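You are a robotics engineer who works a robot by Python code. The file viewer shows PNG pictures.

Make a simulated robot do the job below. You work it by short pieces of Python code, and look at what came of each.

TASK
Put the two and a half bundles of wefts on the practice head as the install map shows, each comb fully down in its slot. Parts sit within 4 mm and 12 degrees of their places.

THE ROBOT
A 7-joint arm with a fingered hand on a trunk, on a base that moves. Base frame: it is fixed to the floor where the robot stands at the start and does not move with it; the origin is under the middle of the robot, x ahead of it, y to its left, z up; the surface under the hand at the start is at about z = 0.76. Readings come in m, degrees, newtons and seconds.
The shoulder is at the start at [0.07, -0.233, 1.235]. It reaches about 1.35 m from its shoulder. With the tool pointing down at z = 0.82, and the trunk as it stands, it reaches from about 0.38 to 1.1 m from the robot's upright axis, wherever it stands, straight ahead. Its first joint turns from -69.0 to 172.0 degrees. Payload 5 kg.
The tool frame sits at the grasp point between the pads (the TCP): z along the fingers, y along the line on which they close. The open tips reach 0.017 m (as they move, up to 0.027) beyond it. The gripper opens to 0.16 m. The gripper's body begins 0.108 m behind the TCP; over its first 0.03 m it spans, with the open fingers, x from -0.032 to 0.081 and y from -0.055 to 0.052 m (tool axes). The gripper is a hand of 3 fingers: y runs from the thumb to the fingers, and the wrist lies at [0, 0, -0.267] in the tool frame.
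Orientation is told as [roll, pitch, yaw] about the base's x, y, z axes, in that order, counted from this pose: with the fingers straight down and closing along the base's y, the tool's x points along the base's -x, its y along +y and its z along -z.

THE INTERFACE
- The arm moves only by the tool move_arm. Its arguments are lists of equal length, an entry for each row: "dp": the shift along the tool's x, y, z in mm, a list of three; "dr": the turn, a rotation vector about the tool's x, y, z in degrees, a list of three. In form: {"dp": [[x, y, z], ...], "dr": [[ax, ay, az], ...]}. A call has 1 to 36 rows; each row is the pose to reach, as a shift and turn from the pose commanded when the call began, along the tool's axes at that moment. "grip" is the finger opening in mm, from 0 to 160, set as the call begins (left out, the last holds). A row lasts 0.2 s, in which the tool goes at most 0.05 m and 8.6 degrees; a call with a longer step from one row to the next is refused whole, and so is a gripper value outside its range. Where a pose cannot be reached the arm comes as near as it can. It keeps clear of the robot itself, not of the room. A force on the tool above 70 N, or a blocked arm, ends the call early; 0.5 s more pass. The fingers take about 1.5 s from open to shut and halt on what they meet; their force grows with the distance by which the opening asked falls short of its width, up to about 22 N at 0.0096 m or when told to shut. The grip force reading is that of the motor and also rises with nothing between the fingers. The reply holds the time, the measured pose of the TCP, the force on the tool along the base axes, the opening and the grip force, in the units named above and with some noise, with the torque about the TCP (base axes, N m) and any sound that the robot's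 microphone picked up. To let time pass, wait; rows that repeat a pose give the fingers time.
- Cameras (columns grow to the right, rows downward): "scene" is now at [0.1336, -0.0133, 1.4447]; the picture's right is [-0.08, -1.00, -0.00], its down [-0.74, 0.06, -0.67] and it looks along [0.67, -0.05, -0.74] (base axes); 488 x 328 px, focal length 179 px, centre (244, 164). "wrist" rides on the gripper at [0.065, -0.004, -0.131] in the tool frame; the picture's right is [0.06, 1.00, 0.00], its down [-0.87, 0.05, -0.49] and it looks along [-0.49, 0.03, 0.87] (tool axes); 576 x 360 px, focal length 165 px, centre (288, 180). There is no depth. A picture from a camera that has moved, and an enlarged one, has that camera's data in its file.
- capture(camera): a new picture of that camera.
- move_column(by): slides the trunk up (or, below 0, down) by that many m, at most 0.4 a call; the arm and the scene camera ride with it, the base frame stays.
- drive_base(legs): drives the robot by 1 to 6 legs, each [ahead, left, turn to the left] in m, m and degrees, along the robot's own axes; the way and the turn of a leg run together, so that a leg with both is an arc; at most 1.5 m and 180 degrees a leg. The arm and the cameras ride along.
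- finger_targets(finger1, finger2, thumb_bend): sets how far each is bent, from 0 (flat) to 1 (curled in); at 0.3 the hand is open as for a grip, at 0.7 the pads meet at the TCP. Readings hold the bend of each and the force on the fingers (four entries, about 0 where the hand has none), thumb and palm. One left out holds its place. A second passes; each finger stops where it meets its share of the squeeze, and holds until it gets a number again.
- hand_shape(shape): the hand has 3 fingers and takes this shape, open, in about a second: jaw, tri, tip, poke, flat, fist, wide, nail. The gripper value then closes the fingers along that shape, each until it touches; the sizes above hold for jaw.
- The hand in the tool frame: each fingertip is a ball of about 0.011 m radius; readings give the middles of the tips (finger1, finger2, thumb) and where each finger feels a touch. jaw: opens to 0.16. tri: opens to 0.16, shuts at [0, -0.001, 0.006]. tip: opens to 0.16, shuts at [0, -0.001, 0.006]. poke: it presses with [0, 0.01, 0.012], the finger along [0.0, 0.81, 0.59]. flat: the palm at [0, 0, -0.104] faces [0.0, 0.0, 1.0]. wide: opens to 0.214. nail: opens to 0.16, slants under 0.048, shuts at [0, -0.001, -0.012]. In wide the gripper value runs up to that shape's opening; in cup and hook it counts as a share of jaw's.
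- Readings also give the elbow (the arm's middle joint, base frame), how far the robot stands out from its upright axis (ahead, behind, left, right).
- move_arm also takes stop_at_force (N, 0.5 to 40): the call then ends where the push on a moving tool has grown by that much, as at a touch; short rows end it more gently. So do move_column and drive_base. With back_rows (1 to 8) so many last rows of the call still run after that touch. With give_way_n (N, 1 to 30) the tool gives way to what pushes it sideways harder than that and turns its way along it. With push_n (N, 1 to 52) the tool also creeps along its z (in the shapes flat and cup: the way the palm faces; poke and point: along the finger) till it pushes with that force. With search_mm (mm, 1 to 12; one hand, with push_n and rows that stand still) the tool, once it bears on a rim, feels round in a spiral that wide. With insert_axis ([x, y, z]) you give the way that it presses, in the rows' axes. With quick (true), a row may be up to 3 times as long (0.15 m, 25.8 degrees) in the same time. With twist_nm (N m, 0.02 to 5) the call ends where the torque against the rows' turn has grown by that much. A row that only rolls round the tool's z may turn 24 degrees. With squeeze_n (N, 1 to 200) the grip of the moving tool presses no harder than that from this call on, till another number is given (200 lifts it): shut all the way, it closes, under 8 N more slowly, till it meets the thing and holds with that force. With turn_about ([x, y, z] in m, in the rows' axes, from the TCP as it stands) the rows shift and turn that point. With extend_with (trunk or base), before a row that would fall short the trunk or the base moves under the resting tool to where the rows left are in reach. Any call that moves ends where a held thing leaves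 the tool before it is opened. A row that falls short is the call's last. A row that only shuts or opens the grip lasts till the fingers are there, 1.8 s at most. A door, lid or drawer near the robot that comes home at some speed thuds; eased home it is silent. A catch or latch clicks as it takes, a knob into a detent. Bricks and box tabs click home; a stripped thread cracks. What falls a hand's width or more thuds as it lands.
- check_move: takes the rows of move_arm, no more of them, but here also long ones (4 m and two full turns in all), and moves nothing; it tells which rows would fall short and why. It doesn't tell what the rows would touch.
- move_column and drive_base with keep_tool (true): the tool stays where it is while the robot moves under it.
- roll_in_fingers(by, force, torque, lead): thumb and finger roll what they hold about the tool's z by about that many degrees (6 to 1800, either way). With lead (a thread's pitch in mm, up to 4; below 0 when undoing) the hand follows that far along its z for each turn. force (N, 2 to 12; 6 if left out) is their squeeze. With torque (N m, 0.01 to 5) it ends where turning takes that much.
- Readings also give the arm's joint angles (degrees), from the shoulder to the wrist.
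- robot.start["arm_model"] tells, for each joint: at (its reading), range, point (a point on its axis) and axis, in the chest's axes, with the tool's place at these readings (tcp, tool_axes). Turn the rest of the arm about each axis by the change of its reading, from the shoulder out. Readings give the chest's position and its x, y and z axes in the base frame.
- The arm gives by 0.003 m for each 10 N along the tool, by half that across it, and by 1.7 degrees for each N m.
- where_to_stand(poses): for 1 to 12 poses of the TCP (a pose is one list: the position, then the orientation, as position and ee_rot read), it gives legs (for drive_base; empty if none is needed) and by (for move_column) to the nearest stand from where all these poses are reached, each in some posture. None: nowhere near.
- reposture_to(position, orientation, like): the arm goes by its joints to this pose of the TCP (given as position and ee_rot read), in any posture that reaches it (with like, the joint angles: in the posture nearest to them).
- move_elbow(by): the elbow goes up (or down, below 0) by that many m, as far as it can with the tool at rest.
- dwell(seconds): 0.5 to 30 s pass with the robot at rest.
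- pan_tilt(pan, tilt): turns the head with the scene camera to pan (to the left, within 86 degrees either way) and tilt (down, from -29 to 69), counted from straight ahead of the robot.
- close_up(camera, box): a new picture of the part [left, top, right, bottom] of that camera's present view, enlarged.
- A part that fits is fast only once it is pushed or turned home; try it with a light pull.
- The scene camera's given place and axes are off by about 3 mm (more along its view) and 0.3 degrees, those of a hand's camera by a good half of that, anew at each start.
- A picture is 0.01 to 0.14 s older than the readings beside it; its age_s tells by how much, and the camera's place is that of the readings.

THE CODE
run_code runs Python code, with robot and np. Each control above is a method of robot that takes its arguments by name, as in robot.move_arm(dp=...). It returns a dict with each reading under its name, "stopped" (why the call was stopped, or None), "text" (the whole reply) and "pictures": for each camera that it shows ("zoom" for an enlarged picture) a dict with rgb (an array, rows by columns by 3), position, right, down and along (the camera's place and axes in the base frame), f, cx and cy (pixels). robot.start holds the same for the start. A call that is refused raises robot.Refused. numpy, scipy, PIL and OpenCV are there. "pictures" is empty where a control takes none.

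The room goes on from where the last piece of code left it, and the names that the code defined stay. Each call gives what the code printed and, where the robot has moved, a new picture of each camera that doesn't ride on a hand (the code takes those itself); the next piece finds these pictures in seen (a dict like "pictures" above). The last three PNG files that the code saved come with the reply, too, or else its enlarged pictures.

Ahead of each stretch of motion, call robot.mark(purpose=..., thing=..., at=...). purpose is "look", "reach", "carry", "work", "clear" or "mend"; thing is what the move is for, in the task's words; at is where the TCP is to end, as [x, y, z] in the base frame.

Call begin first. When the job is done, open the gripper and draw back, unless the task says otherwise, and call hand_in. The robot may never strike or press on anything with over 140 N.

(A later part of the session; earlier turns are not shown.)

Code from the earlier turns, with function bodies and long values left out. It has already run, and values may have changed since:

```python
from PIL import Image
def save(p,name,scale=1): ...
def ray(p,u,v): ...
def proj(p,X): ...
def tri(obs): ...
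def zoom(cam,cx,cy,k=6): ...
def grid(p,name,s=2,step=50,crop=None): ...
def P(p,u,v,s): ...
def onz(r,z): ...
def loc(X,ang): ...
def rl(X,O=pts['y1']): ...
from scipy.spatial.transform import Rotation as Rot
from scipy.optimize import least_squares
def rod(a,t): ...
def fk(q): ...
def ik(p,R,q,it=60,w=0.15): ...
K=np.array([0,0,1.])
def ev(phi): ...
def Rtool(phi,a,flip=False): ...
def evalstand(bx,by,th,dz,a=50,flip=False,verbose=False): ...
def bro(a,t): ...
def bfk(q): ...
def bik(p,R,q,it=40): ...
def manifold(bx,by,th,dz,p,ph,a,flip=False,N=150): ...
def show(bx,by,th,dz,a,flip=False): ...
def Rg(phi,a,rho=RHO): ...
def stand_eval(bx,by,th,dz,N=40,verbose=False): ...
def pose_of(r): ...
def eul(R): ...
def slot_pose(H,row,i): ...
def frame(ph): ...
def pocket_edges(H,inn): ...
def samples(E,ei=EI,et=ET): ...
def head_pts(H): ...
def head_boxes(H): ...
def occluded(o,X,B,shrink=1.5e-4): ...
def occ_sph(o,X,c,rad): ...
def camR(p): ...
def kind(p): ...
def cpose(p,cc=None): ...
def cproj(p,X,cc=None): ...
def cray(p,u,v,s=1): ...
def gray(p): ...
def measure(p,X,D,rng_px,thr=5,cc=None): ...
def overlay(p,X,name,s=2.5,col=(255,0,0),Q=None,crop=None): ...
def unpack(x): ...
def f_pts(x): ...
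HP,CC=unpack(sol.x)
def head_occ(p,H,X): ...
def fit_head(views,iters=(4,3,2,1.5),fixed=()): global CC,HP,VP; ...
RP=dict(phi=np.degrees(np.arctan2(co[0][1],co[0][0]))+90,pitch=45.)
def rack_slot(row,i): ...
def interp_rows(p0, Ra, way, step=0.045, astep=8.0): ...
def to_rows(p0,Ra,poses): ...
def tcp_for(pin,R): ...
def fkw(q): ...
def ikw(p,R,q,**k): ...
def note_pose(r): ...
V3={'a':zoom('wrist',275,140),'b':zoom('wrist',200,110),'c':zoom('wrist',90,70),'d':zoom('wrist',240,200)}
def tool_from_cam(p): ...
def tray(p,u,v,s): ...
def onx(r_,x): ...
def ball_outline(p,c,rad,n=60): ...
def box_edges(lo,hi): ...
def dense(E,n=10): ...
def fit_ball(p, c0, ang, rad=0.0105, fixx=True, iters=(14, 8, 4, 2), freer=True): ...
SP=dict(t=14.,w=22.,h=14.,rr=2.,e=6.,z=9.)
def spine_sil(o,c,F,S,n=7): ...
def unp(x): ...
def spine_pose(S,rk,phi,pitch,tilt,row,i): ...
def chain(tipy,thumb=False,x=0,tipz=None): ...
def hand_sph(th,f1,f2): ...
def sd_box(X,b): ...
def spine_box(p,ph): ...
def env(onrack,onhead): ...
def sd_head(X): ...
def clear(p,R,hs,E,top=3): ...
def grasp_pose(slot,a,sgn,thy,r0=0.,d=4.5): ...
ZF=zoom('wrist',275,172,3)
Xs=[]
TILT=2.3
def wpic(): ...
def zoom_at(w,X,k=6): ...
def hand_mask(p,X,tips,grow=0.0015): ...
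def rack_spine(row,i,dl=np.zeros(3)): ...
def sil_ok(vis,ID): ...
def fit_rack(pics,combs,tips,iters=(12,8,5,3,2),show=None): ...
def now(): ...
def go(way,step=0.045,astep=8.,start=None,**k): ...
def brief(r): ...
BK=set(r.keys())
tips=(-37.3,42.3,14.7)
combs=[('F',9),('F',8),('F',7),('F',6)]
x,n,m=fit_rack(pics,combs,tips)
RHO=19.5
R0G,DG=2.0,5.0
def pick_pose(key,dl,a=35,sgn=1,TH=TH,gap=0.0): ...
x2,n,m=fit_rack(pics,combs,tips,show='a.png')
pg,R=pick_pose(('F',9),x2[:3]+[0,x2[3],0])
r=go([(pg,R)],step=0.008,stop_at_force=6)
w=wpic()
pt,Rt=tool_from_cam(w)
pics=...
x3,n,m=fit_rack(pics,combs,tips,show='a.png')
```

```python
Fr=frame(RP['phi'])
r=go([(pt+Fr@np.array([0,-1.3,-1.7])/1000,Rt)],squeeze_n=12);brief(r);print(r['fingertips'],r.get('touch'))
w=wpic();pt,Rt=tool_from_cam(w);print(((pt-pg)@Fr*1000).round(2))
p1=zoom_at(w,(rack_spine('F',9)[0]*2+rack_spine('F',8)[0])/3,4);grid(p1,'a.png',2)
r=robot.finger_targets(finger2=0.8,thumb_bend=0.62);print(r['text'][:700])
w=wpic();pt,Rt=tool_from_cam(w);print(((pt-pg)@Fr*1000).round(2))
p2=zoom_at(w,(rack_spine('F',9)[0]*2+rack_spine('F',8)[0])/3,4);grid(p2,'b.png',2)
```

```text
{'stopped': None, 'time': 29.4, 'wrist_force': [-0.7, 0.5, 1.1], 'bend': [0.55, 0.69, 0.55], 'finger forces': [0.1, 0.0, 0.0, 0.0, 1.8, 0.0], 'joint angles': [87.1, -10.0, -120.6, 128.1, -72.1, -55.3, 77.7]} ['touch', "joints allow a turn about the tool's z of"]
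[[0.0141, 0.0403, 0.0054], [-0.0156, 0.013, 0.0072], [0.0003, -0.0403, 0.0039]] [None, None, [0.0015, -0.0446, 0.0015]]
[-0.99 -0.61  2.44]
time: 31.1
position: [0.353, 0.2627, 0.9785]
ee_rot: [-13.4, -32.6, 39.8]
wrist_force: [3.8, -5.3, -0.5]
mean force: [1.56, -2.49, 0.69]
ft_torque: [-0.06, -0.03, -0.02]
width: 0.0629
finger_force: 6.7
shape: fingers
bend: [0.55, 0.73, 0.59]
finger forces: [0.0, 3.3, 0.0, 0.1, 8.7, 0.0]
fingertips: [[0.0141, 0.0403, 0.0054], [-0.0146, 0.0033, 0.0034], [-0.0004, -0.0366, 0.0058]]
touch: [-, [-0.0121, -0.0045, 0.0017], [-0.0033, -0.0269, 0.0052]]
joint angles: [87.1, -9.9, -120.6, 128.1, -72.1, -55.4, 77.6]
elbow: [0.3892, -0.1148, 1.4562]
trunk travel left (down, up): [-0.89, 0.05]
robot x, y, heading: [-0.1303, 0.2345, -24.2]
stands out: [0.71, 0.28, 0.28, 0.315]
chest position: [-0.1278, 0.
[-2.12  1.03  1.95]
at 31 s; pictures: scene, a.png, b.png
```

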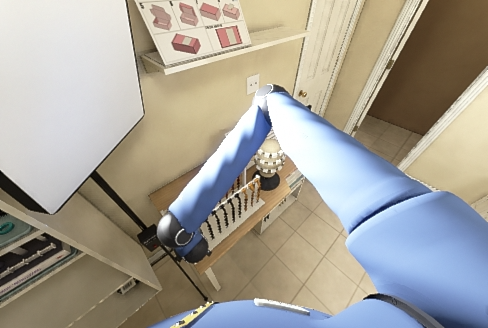

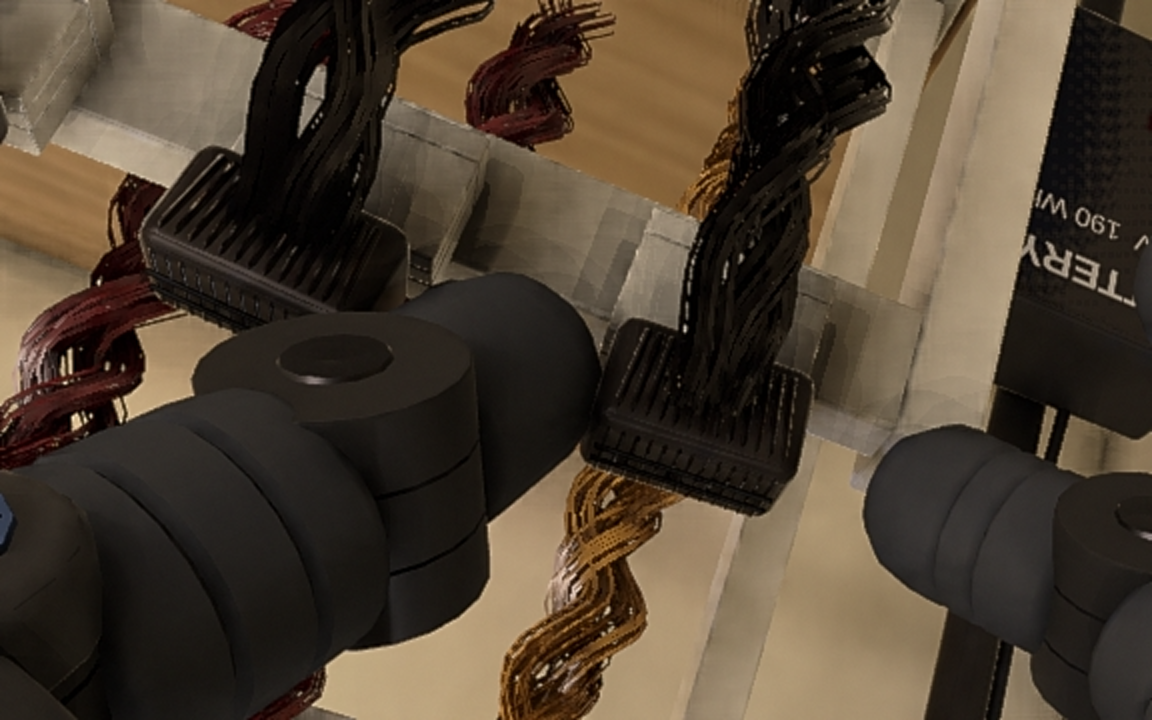

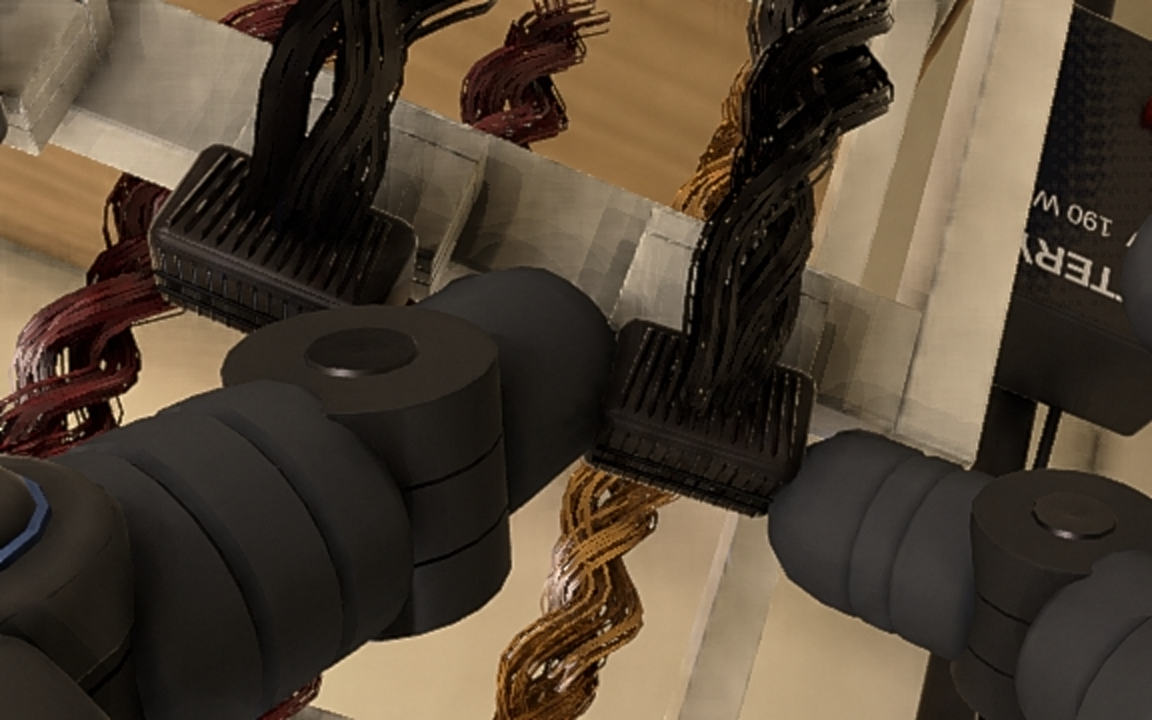

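```python
r=robot.dwell(seconds=0.5);brief(r);print(r['fingertips'],r.get('touch'),r['mean force'],r['position'])
w=wpic();pt,Rt=tool_from_cam(w);print(pt,((pt-pg)@Fr*1000).round(2))
def fit_spine(pics,c0,F0,tips,iters=(10,6,4,2.5,2),sig=(2,2,2,4,4,4),show=None):
    x=np.zeros(6)
    def pose(x): return c0+F0@x[:3]/1000,F0@Rot.from_rotvec(x[3:],degrees=True).as_matrix()
    for rg in iters:
        M=[]
        for p in pics:
            o,_=cpose(p);X,D,vis,ID=spine_sil(o,*pose(x),SP,9);ok,Q,n=measure(p,X,D,rg,thr=6)
            vis&=np.array([not(a==1 and si==1 and sj==-1 and 1<m<7) for a,si,sj,m in ID])
            ok&=vis&~hand_mask(p,X,tips,0.0002);M.append((p,o,ok,Q[ok],n[ok]))
        def f(x):
            e=np.concatenate([((cproj(p,spine_sil(o,*pose(x),SP,9)[0][ok])-Q)*n).sum(1) for p,o,ok,Q,n in M])/max(.7,rg/4)
            return np.r_[np.sign(e)*np.sqrt(np.log1p(e*e)),x/np.array(sig)]
        x=least_squares(f,x,max_nfev=8).x
    if show:
        p,o,ok,Q,n=M[0];X,D,vis,ID=spine_sil(o,*pose(x),SP,9);overlay(p,X[vis],show,2,Q=Q)
    return x,pose(x)
c0,F0=rack_spine('F',9,x2[:3])
pz=zoom_at(w,c0,6)
x,(c1,F1)=fit_spine([pz],c0,F0,(-34,42,5),show='a.png',sig=(.7,2,.7,4,2,4));print(x.round(2))
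pz3=zoom_at(w,c0,4);B=[]
for c,ang,rad in [(r['fingertips'][2],(-130,-20),.0113),(r['fingertips'][1],(100,290),.0102)]:
    xb,X=fit_ball(pz3,np.array([round(c[0]/.015)*.015,c[1],c[2]])+[0,.002,0],ang,rad,freer=False);b=np.r_[round(c[0]/.015)*15,xb[:2]];print(b.round(2),'in spine frame',((pt+Rt@b/1000-c1)@F1*1000).round(1));B.append(X)
_=overlay(pz3,np.vstack(B),'b.png',2)
```

```text
{'stopped': None, 'time': 31.8, 'wrist_force': [3.1, -5.5, -0.2], 'bend': [0.55, 0.73, 0.59], 'finger forces': [0.0, 3.9, 0.0, 0.0, 9.0, 0.0], 'joint angles': [87.1, -9.9, -120.6, 128.1, -72.1, -55.3, 77.6]} ['touch']
[[0.0141, 0.0403, 0.0054], [-0.0146, 0.0033, 0.0034], [-0.0004, -0.0366, 0.0058]] [None, [-0.0116, -0.0045, 0.0016], [-0.0026, -0.0276, 0.0064]] [2.78, -4.64, 0.31] [0.3529, 0.2628, 0.9785]
[0.3528 0.2621 0.9778] [-2.11  1.05  1.82]
[-0.8   0.04  0.89  3.05 -0.8  -0.07]
[  0.   -34.08   4.89] in spine frame [ 1.8 21.3  2. ]
[-15.     4.84   1.46] in spine frame [  2.8 -20.1   7.5]
at 32 s; pictures: scene, a.png, b.png
```

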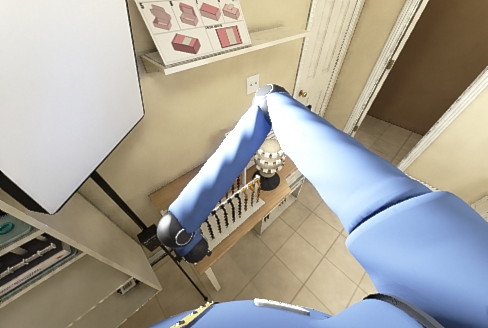

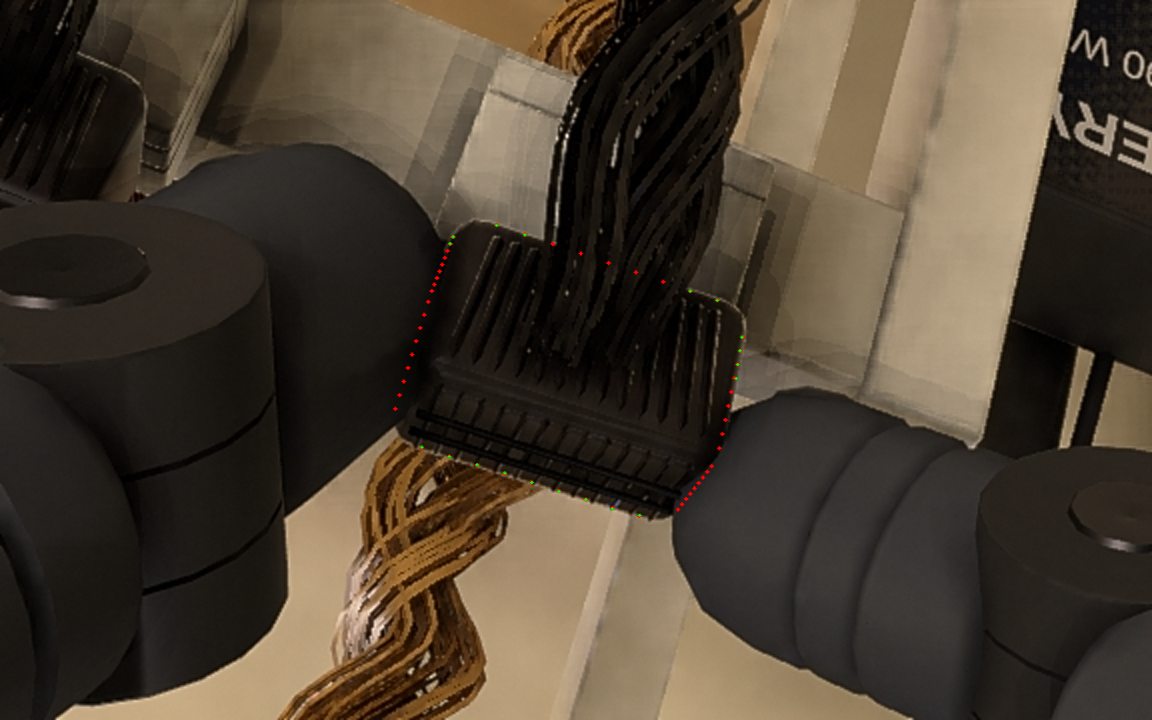

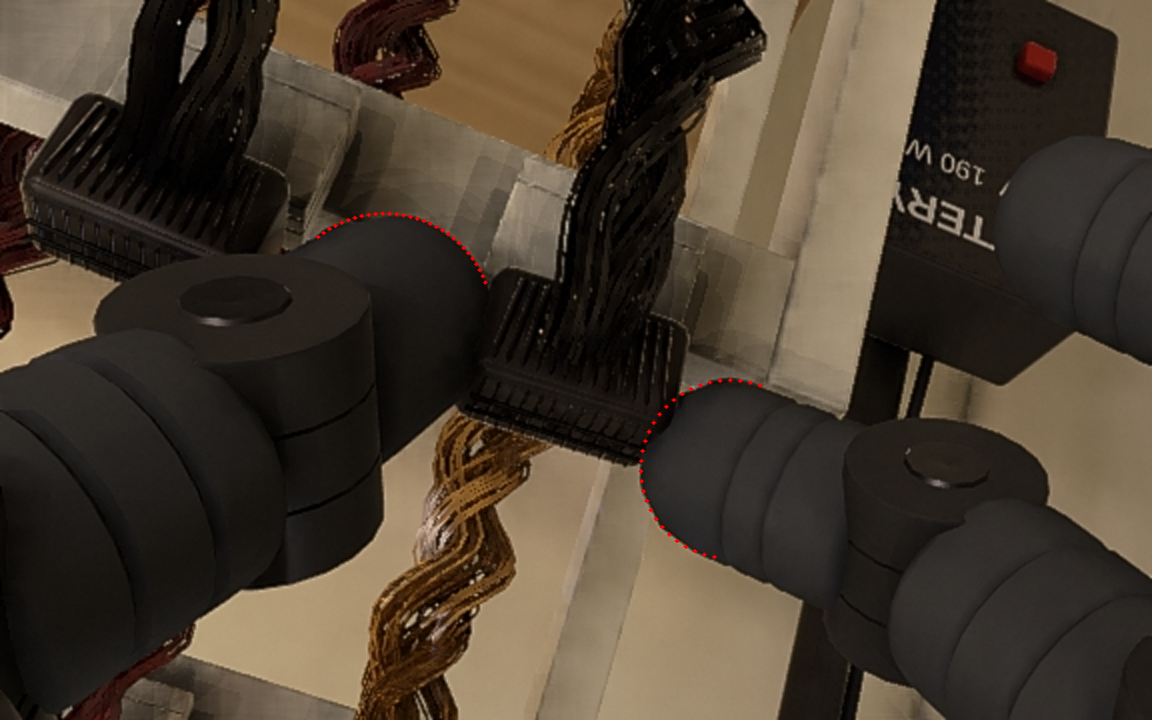

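```python
print(r['chest position'])
def Rpinch(phi,a,u):
    u=np.array(u,float);u/=np.linalg.norm(u);z0=K-u*u[2];z0/=np.linalg.norm(z0);return Rtool(phi,a,True)@np.c_[np.cross(u,z0),u,z0].T
UP=np.array([-15,39.5,-3.3])
def pick_pose(key,dl,a=35,u=UP,TH=TH,gap=-1.0,r0=1.8,d=5.3):
    c,Fr_=rack_spine(*key,dl);R=Rpinch(RP['phi'],a,u)
    th=c+Fr_@np.array([r0,SP['w']/2+11.4+gap,SP['h']/2-d])/1000
    return th-R@TH,R
def rep(pg,R,ph):
    w=wpic();pt,Rt=tool_from_cam(w);print('err e,t,z',((pt-pg)@frame(ph)*1000).round(2),'rot',(Rot.from_matrix(Rt@R.T).as_rotvec(degrees=True)@frame(ph)).round(2));return w,pt,Rt
def brief(r): print({k:r.get(k) for k in('stopped','time','wrist_force','mean force','bend','finger forces','joint angles','chest position')},[k for k in r if k not in BK|{'touch',"joints allow a turn about the tool's z of"}])
robot.mark(purpose='mend',thing='black weft',at=pg.round(4).tolist())
r=robot.finger_targets(finger2=0.695,thumb_bend=0.565);brief(r);print(r['fingertips'])
pg,R=pick_pose(('F',9),x2[:3]+[0,x2[3],0]);w,pt,Rt=rep(pg,R,RP['phi'])
r=go([(pg,R)],astep=2,squeeze_n=200);brief(r);print(r['fingertips'],r.get('touch'));w,pt,Rt=rep(pg,R,RP['phi'])
grid(zoom_at(w,c0,4),'a.png',2)
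```

```text
[-0.1278, 0.2268, 1.5001]
{'stopped': None, 'time': 33.0, 'wrist_force': [-1.6, 3.9, 0.9], 'mean force': [-0.95, 2.54, 0.03], 'bend': [0.55, 0.69, 0.55], 'finger forces': [0.0, 0.1, 0.0, 0.1, 4.6, 0.1], 'joint angles': [87.1, -10.0, -120.5, 128.1, -72.0, -55.3, 77.6], 'chest position': [-0.1292, 0.2293, 1.4995]} []
[[0.0141, 0.0403, 0.0054], [-0.0145, 0.0117, 0.0072], [-0.0001, -0.0427, 0.0051]]
err e,t,z [ 0.78 -1.42  5.26] rot [-4.21  0.01  1.55]
{'stopped': None, 'time': 34.1, 'wrist_force': [-0.3, 5.1, 0.3], 'mean force': None, 'bend': [0.55, 0.69, 0.54], 'finger forces': [0.1, 0.0, 0.0, 0.0, 5.3, 0.0], 'joint angles': [90.7, -17.8, -124.3, 126.9, -76.8, -52.8, 89.0], 'chest position': [-0.1281, 0.231, 1.5]} []
[[0.0141, 0.0403, 0.0054], [-0.0145, 0.0117, 0.0072], [-0.0001, -0.0427, 0.0051]] [None, None, [0.0061, -0.0552, -0.0004]]
err e,t,z [ 0.19 -0.89  0.04] rot [0.1  0.31 0.22]
at 34 s; pictures: scene, a.png
```

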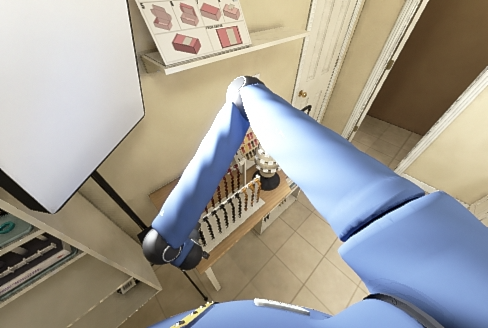

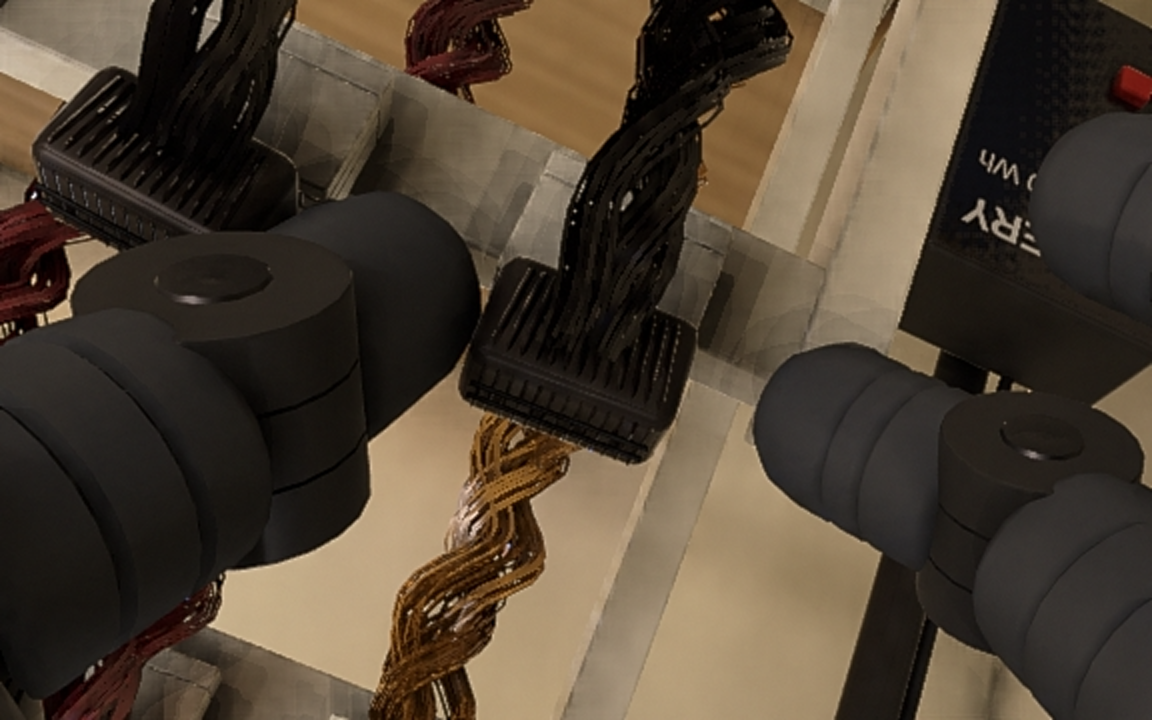

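```python
robot.mark(purpose='reach',thing='black weft',at=pg.round(4).tolist())
r=robot.finger_targets(finger2=0.85,thumb_bend=0.59);brief(r);print(r['fingertips'],r.get('touch'))
w,pt,Rt=rep(pg,R,RP['phi'])
def grip_report(w,r,c0,F0,show=True,sig=(.7,2,.7,4,2,4)):
    pt,Rt=tool_from_cam(w);ft=np.array(r['fingertips'])*1000;tips=(ft[2,1]+2.7,ft[0,1]+2,ft[1,1]+1.7)
    pz=zoom_at(w,c0,6)
    x,(c1,F1)=fit_spine([pz],c0,F0,tips,show='a.png' if show else None,sig=sig);print('spine',x.round(2))
    pz3=zoom_at(w,c0,4);B=[]
    for c,ang,rad in [(r['fingertips'][2],(-130,-20),.0113),(r['fingertips'][1],(100,290),.0102)]:
        xb,X=fit_ball(pz3,np.array([round(c[0]/.015)*.015,c[1],c[2]])+[0,.002,-.001],ang,rad,freer=False);b=np.r_[round(c[0]/.015)*15,xb[:2]];print(b.round(2),'in spine frame',((pt+Rt@b/1000-c1)@F1*1000).round(1));B.append(X)
    if show: overlay(pz3,np.vstack(B),'b.png',2)
    return Rt.T@(c1-pt),Rt.T@F1
GH=grip_report(w,r,c0,F0)
```

```text
{'stopped': None, 'time': 35.3, 'wrist_force': [4.7, -4.8, 0.9], 'mean force': [1.28, 0.15, 1.08], 'bend': [0.55, 0.73, 0.58], 'finger forces': [0.0, 11.0, 0.0, 0.1, 16.7, 0.0], 'joint angles': [90.8, -17.5, -124.4, 126.8, -76.8, -52.8, 88.8], 'chest position': [-0.1269, 0.2297, 1.4992]} []
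[[0.0141, 0.0403, 0.0054], [-0.0147, 0.0025, 0.003], [-0.0004, -0.0354, 0.0052]] [None, [-0.0133, -0.005, 0.0026], [-0.0024, -0.027, 0.0054]]
err e,t,z [-1.54  2.71 -0.56] rot [0.14 0.35 0.1 ]
spine [-0.47 -0.11  0.23  2.21 -1.32  1.  ]
[  0.   -32.61   4.07] in spine frame [ 3.  20.5  0.4]
[-15.     4.59   1.6 ] in spine frame [  1.4 -19.6   1.7]
at 35 s; pictures: scene, a.png, b.png
```

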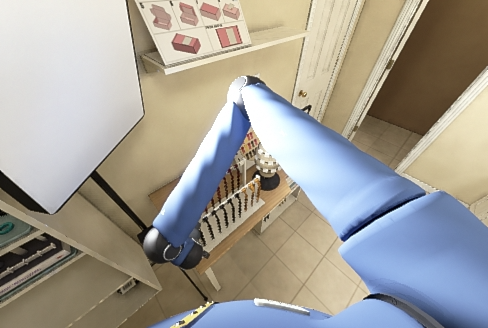

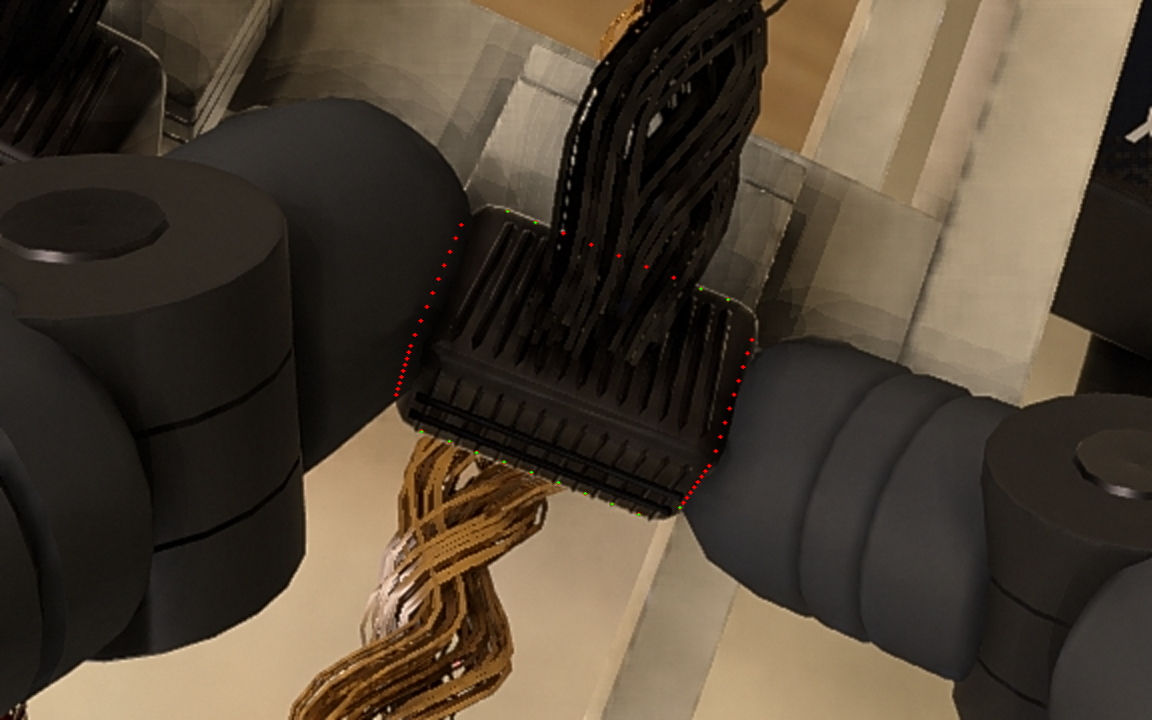

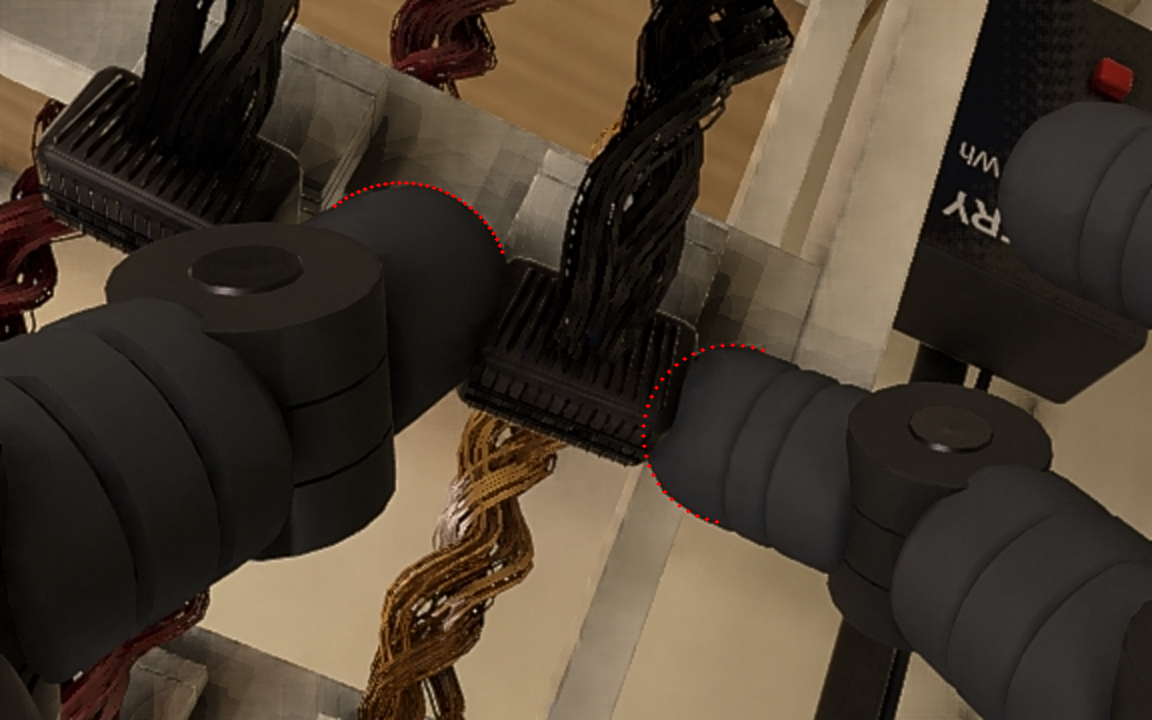

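```python
s6,ph6=slot_pose(HP,1,5)
robot.mark(purpose='carry',thing='black weft to row 1, slot 6',at=(s6+ev(ph6)*.01+K*.01).round(4).tolist())
d0=Fr@np.array([-1.0,3.0,0])/1000
r=go([(pt+d0+K*.002,Rt),(pt+d0+K*.012,Rt),(pt+d0+K*.03,Rt)],start=(pt,Rt),stop_at_force=15);brief(r);print(r['fingertips'],r.get('touch'))
w,p1_,R1_=rep(pt+d0+K*.03,Rt,RP['phi'])
GH2=grip_report(w,r,p1_+R1_@GH[0],R1_@GH[1],sig=(1.5,2,1.5,4,6,4))
grid(zoom_at(w,p1_+R1_@GH[0]-K*.015,5),'c.png',2.5)
```

```text
{'stopped': None, 'time': 37.8, 'wrist_force': [0.7, 0.1, -0.2], 'mean force': None, 'bend': [0.55, 0.72, 0.6], 'finger forces': [0.0, 14.3, 0.0, 0.0, 14.4, 0.0], 'joint angles': [93.2, -16.9, -121.7, 129.1, -78.4, -50.5, 90.3], 'chest position': [-0.129, 0.229, 1.4995]} []
[[0.0141, 0.0403, 0.0054], [-0.0149, 0.0075, 0.0042], [0.0003, -0.0307, 0.0053]] [None, [-0.0118, -0.0012, 0.0037], [-0.0038, -0.0236, 0.0055]]
err e,t,z [ 0.73  0.33 -0.84] rot [-0.11 -0.12 -0.11]
spine [-0.12 -0.02  0.09 -1.05  0.78  3.74]
[  0.   -28.91   3.96] in spine frame [ 5.2 16.7 -0.1]
[-15.     8.46   2.89] in spine frame [  0.2 -23.2  -0.7]
at 38 s; pictures: scene, a.png, b.png, c.png
```

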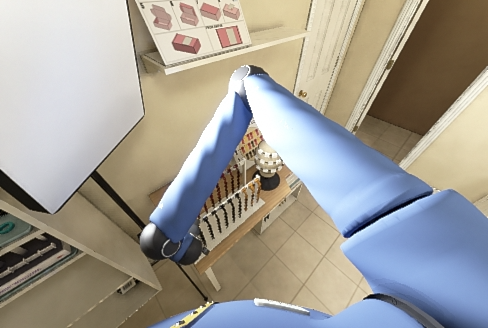

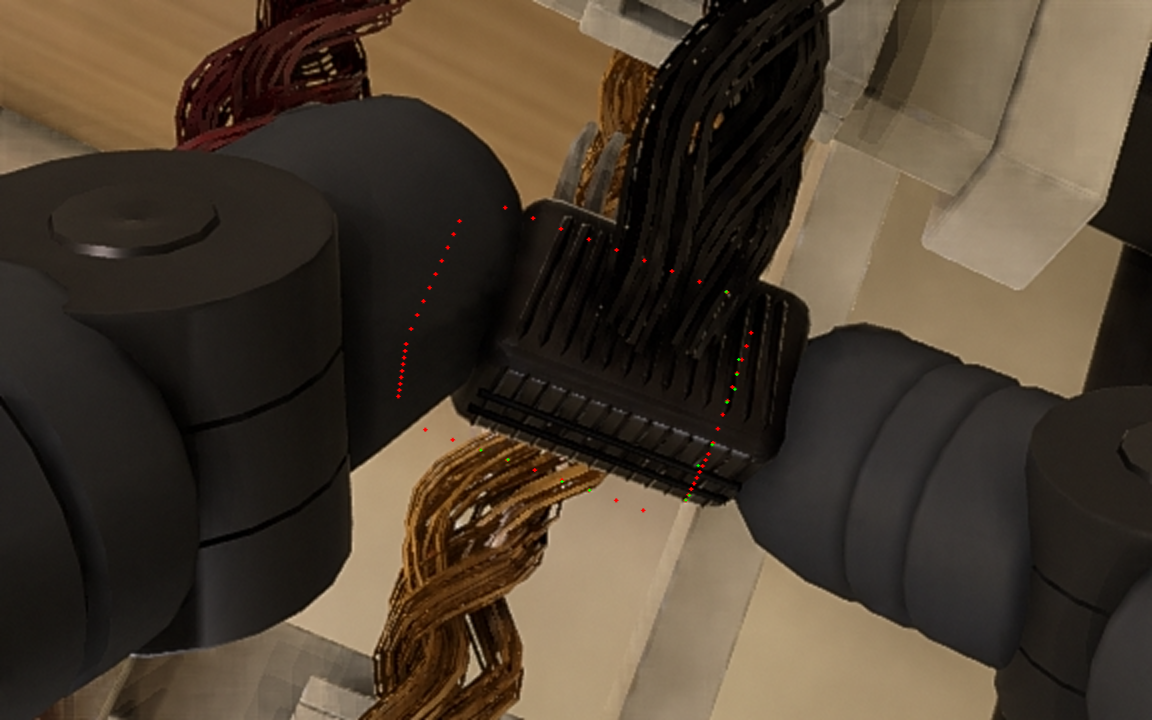

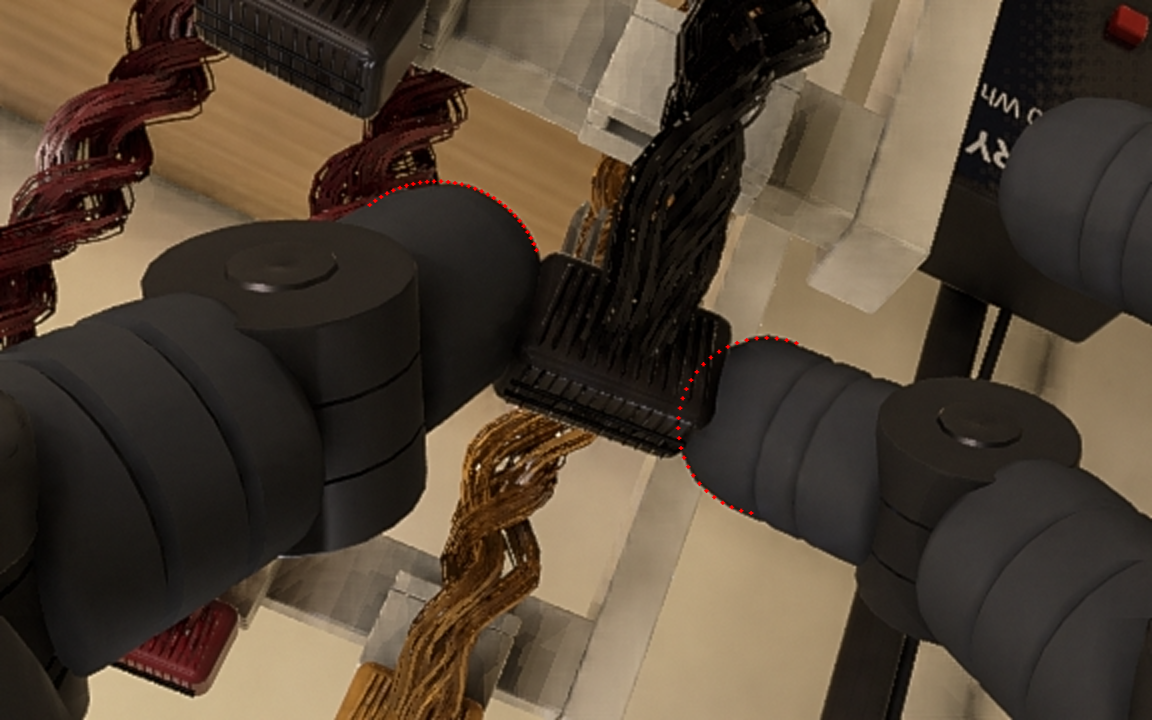

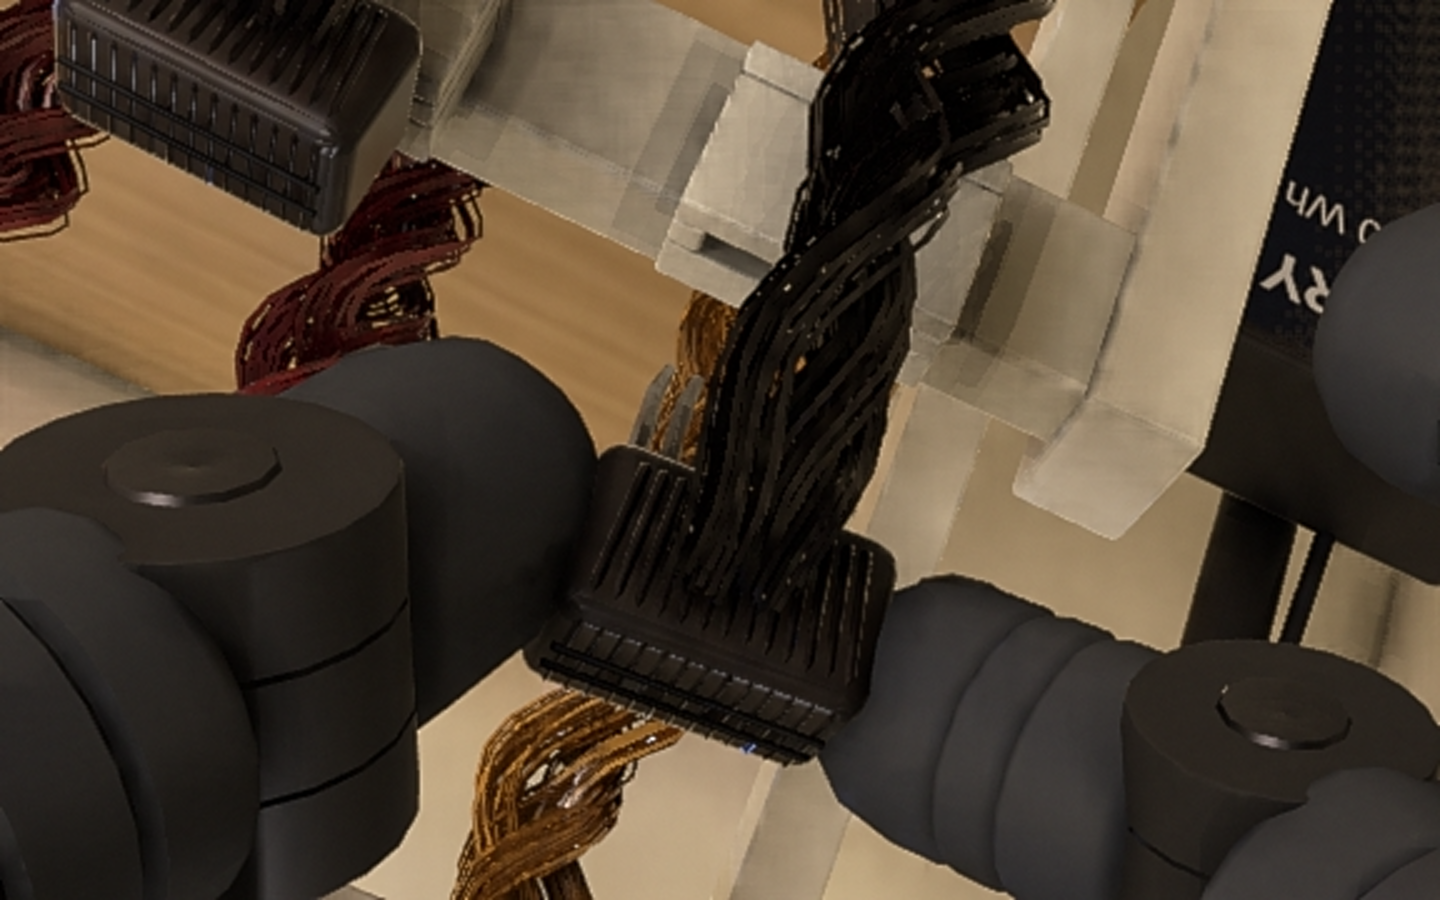

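```python
def gam(p,g=0.55):
    q=dict(p);q.pop('_g',None);q['rgb']=(255*(np.asarray(p['rgb'])/255.)**g).astype(np.uint8);return q
def avgzoom(w,X,k=6,n=4):
    ps=[zoom_at(w,X,k) for i in range(n)];q=dict(ps[0]);q['rgb']=np.mean([np.asarray(p['rgb'],float) for p in ps],0);return q
w=wpic();pt,Rt=tool_from_cam(w)
c0=pt+Rt@(GH[0]+np.array([0,3.8,0.6])/1000);F0=Rt@GH[1]
pz=gam(avgzoom(w,c0-K*.006));HZ0=pz
x,(c1,F1)=fit_spine([pz],c0,F0,(-29,42,8.5),sig=(1,2,1,5,6,4));print(x.round(2),Rot.from_matrix(Fr.T@F1).as_rotvec(degrees=True).round(2))
o,_=cpose(pz);X,D,vis,ID=spine_sil(o,c1,F1,SP,9)
tp=np.array([[-6,y,-24.] for y in np.linspace(-8,8,6)])/1000@F1.T+c1
im=overlay(pz,np.vstack([X[vis],tp]),None,4);Image.fromarray(im[200:1300,500:1800]).save('a.png')
print(Rt.T@(c1-pt)*1000)
```

```text
[ 0.11  0.   -0.21  1.09 -0.1  -0.19] [3.21 0.76 0.64]
[ -8.6527 -10.0001   5.6214]
at 38 s; pictures: a.png
```

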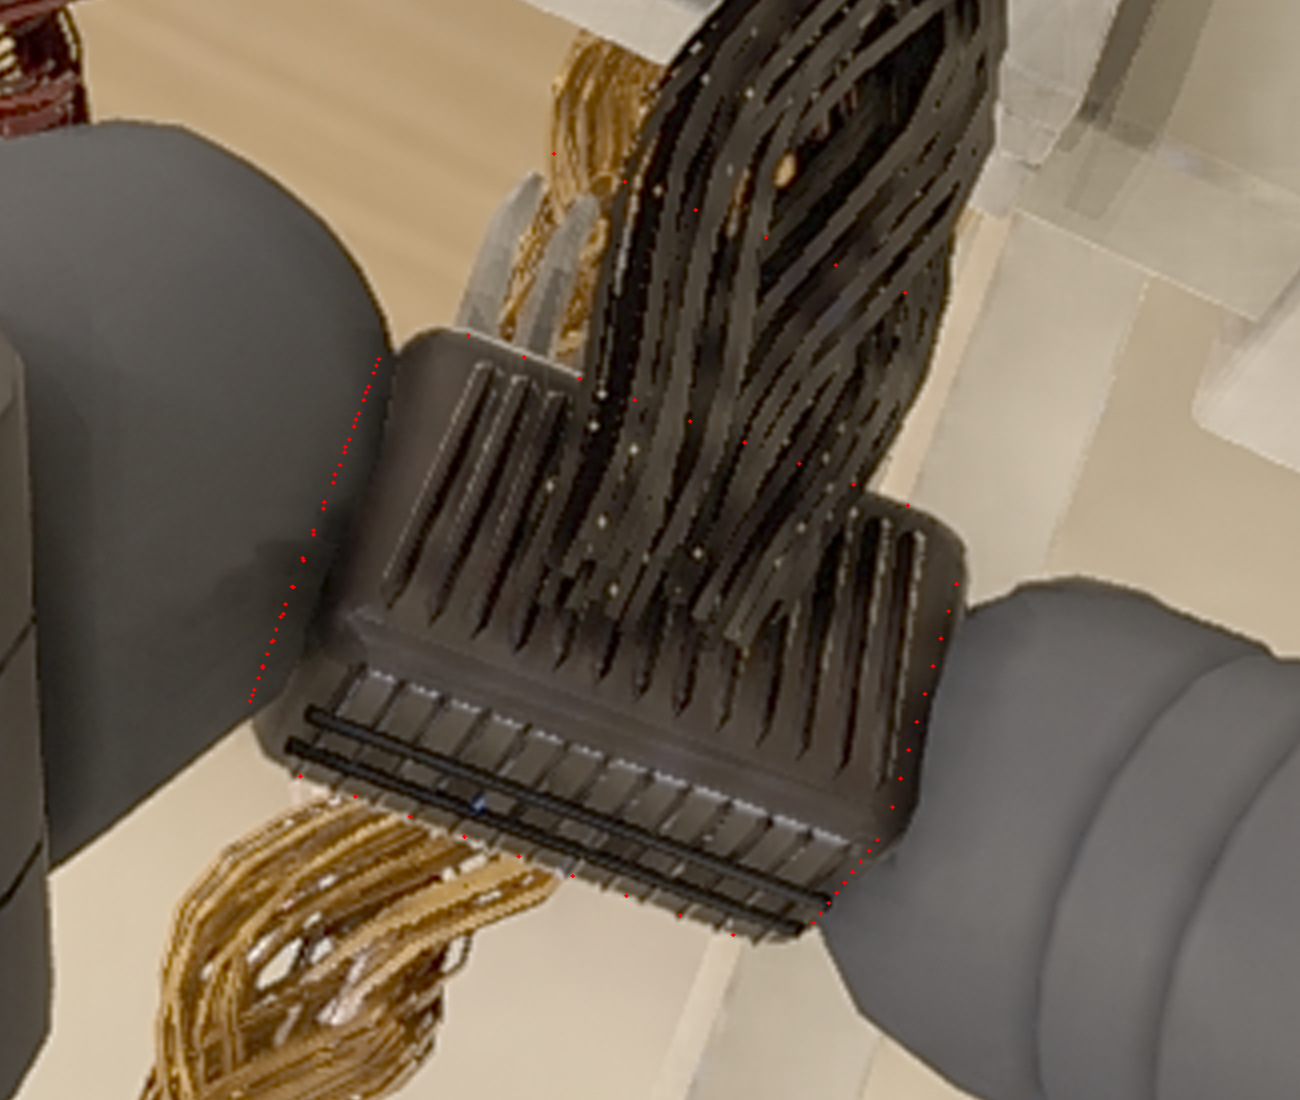

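```python
def cp(l): return (np.array(l,float)+[500,200]+.5)/4-.5
thr_=cp([(308,713),(832,904),(287,744),(803,930)])
topg=cp([(365,668),(852,842)])
frt=cp([(388,603),(432,622),(477,638),(518,651),(559,668),(601,680),(640,698),(681,713),(724,730),(762,746),(802,755),(839,775),(877,786)])
frb=cp([(488,365),(520,377),(556,394),(853,512),(886,521),(920,533)]);kb=np.array([6,5,4,-4,-5,-6])
tt=cp([(536,173),(590,194)])
sil_pts=cp([(470,336),(560,370),(900,502),(962,590),(935,700),(920,800),(330,787),(740,935),(393,362)])
o,_=cpose(pz)
def model(x):
    c=c1+F1@x[:3]/1000;F=F1@Rot.from_rotvec(x[3:6],degrees=True).as_matrix();et,L,pg_,eg,zt_,zb,ty,tp_,tz=x[6:15]
    ht,hh=SP['t']/2,SP['h']/2
    A=[[et,L,hh+.2],[et,-L,hh+.2],[-et,L,hh+.2],[-et,-L,hh+.2],[eg,6*pg_,hh],[eg,-6*pg_,hh]]+[[ht+.1,k*pg_,zt_] for k in range(6,-7,-1)]+[[ht+.1,k*pg_,zb] for k in kb]+[[-5.8,ty,tz],[-5.8,ty-tp_,tz]]
    return c,F,np.array(A)/1000@F.T+c
obs=np.vstack([thr_,topg,frt,frb,tt])
def sil_dist(c,F,pts_):
    hs=np.array([SP['t'],SP['w'],SP['h']])/2000-SP['rr']/1000;out=[]
    for u,v in pts_:
        oo,d=cray(pz,u,v);t=(c-oo)@d+np.linspace(-.016,.016,129);Y=(oo+t[:,None]*d-c)@F
        out.append((np.linalg.norm(np.maximum(np.abs(Y)-hs,0),axis=1).min()*1000-SP['rr'])*6.6)
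    return np.array(out)
def f(x):
    c,F,X=model(x);return np.r_[(cproj(pz,X)-obs).ravel()/.7,sil_dist(c,F,sil_pts)/.5,x[:3]/1.,x[3:6]/5]
sol=least_squares(f,np.r_[np.zeros(6),1.8,10,1.5,5,5,-5,8,2.5,-23]);print(sol.x.round(2),sol.fun.round(1))
c2,F2,X=model(sol.x);print(Rot.from_matrix(Fr.T@F2).as_rotvec(degrees=True).round(2),Rt.T@(c2-pt)*1000)
XS,D,vis,ID=spine_sil(o,c2,F2,SP,9)
im=overlay(pz,np.vstack([XS[vis],X]),None,4);Image.fromarray(im[200:1300,500:1800]).save('a.png')
FM=sol.x[6:]
```

```text
[  0.35  -0.32   0.25   3.21  -0.99  -6.33   1.58  10.51   1.56   6.06   4.98  -5.59   6.94   2.41 -22.19] [ 0.8 -1.5  0.8 -1.6  0.4 -2.1  0.3 -2.   3.6  1.3  0.1  1.9  3.5  1.6  2.4  0.3  0.8 -0.   0.6  0.7  0.3  0.  -0.5  1.1 -0.2 -0.1 -0.8 -0.2 -2.1
 -1.  -1.8 -1.5 -2.2  0.4 -1.7 -1.6 -1.6 -0.4 -5.8 -2.2 -3.2 -0.9 -2.1 -1.5  0.8 -0.7  2.3  1.3  3.4  2.2  0.1 -0.2 -0.1  0.2 -0.2  0.6  1.8 -1.4
 -2.5  1.1 -1.3 -0.8  0.1  0.4 -0.3  0.3  0.6 -0.2 -1.3]
[ 6.38 -0.03 -5.73] [-8.6097 -9.666   5.2027]
at 38 s; pictures: a.png
```

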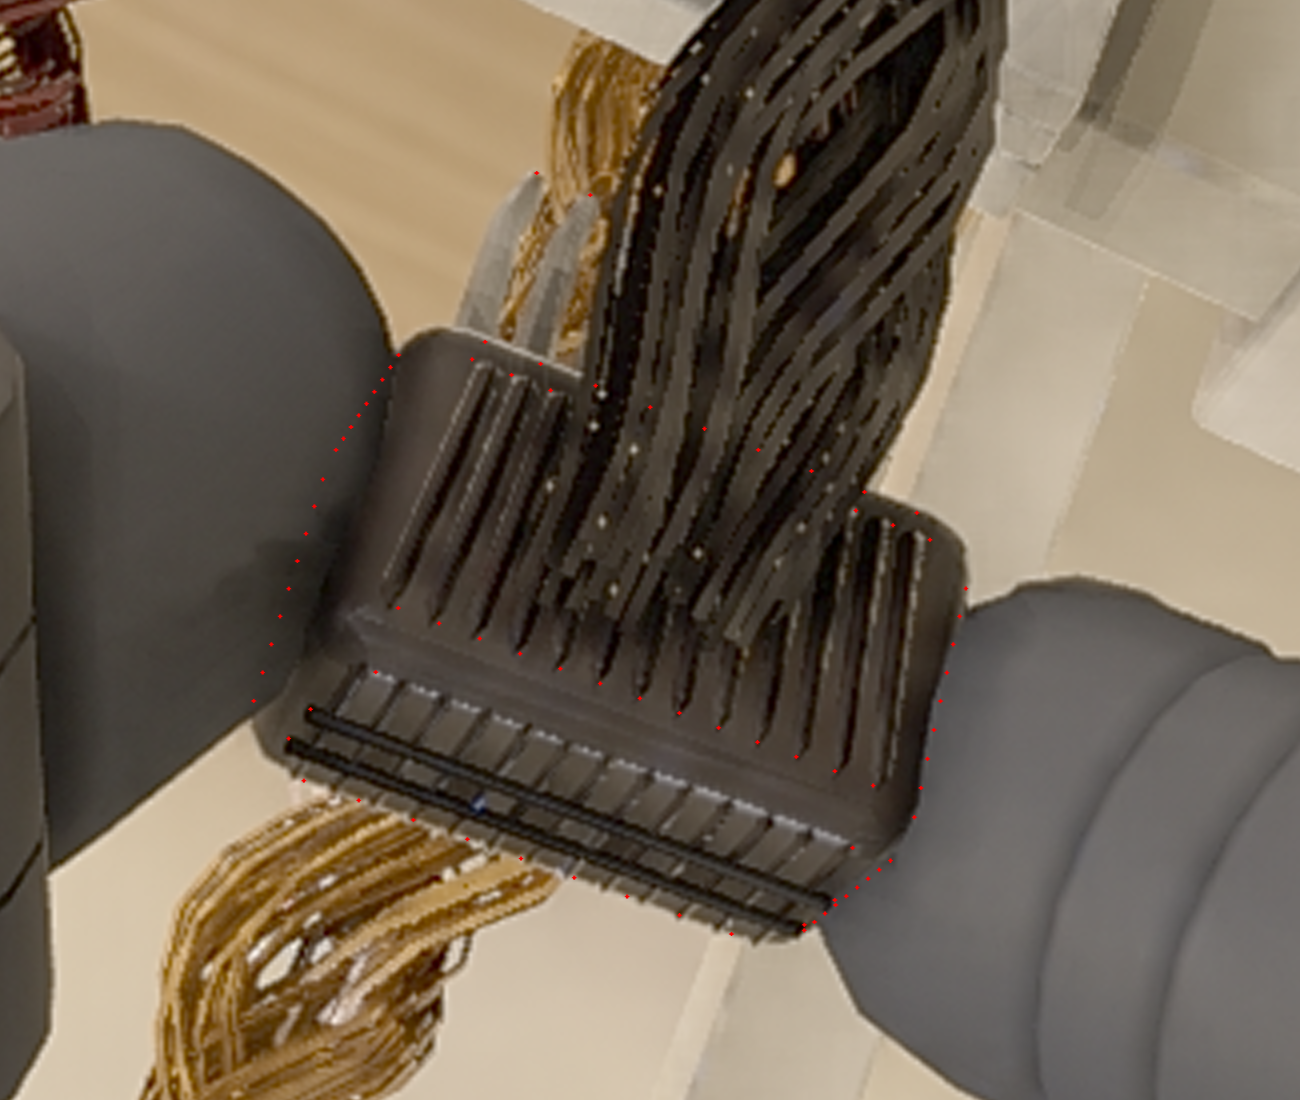

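```python
def model(x):
    c=c1+F1@x[:3]/1000;F=F1@Rot.from_rotvec(x[3:6],degrees=True).as_matrix();et,L,pg_,eg,zt_,zb,ty,tp_,tz,p2,p3=x[6:17]
    ht,hh=SP['t']/2,SP['h']/2
    A=[[et,L,hh+.2],[et,-L,hh+.2],[-et,L,hh+.2],[-et,-L,hh+.2],[eg,6*pg_,hh],[eg,-6*pg_,hh]]+[[ht+.1,k*p2,zt_] for k in range(6,-7,-1)]+[[ht+.1,k*p3,zb] for k in kb]+[[-5.8,ty,tz],[-5.8,ty-tp_,tz]]
    return c,F,np.array(A)/1000@F.T+c
sol=least_squares(f,np.r_[np.zeros(6),1.8,10,1.5,5,5,-5,8,2.5,-23,1.5,1.5]);print(sol.x.round(2),sol.fun.round(1))
J=sol.jac;print(np.sqrt(np.diag(np.linalg.inv(J.T@J))).round(2))
c2,F2,X=model(sol.x);print(Rot.from_matrix(Fr.T@F2).as_rotvec(degrees=True).round(2),Rt.T@(c2-pt)*1000)
XS,D,vis,ID=spine_sil(o,c2,F2,SP,9)
im=overlay(pz,np.vstack([XS[vis],X]),None,4);Image.fromarray(im[200:1300,500:1800]).save('a.png')
FM=sol.x[6:];FEAT=(X-c2)@F2
pr=gam(V3['a']);cr,Frr=rack_spine('F',8,np.array([1.1,-.87,1.26]))
o2,_=cpose(pr);XS,D,vis,ID=spine_sil(o2,cr,Frr,SP,9)
im=overlay(pr,np.vstack([XS[vis],FEAT[:-2]@Frr.T+cr]),None,5);Image.fromarray(im[500:1350,500:1400]).save('b.png')
```

```text
[  0.4   -0.3    0.27   3.3   -1.41  -6.51   1.59  10.52   1.59   6.12   4.92  -5.59   6.89   2.41 -22.03   1.61   1.49] [ 0.6 -1.3  0.7 -1.5  0.1 -2.1  0.1 -2.1  2.1  1.1  1.7  2.7  0.9  0.7  0.3 -0.5 -0.8 -0.6 -0.6  0.3 -0.5 -0.3 -0.8  0.9 -0.1 -0.1 -0.3 -0.  -1.2
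 -0.7 -0.5 -1.1 -0.5  1.   0.4 -0.9  0.9  0.5 -2.  -0.6  0.   0.4  0.5 -0.4 -1.6 -1.6 -0.7  0.2 -0.2  0.9  0.1 -0.2 -0.1  0.2 -0.2  0.5  1.7 -1.4
 -2.4  1.3 -1.  -0.4 -0.1  0.4 -0.3  0.3  0.7 -0.3 -1.3]
[0.31 0.05 0.16 0.18 0.59 0.34 0.12 0.06 0.01 0.23 0.09 0.07 0.17 0.16 0.25 0.01 0.01]
[ 6.47 -0.45 -5.93] [-8.5688 -9.676   5.1619]
at 38 s; pictures: a.png, b.png
```

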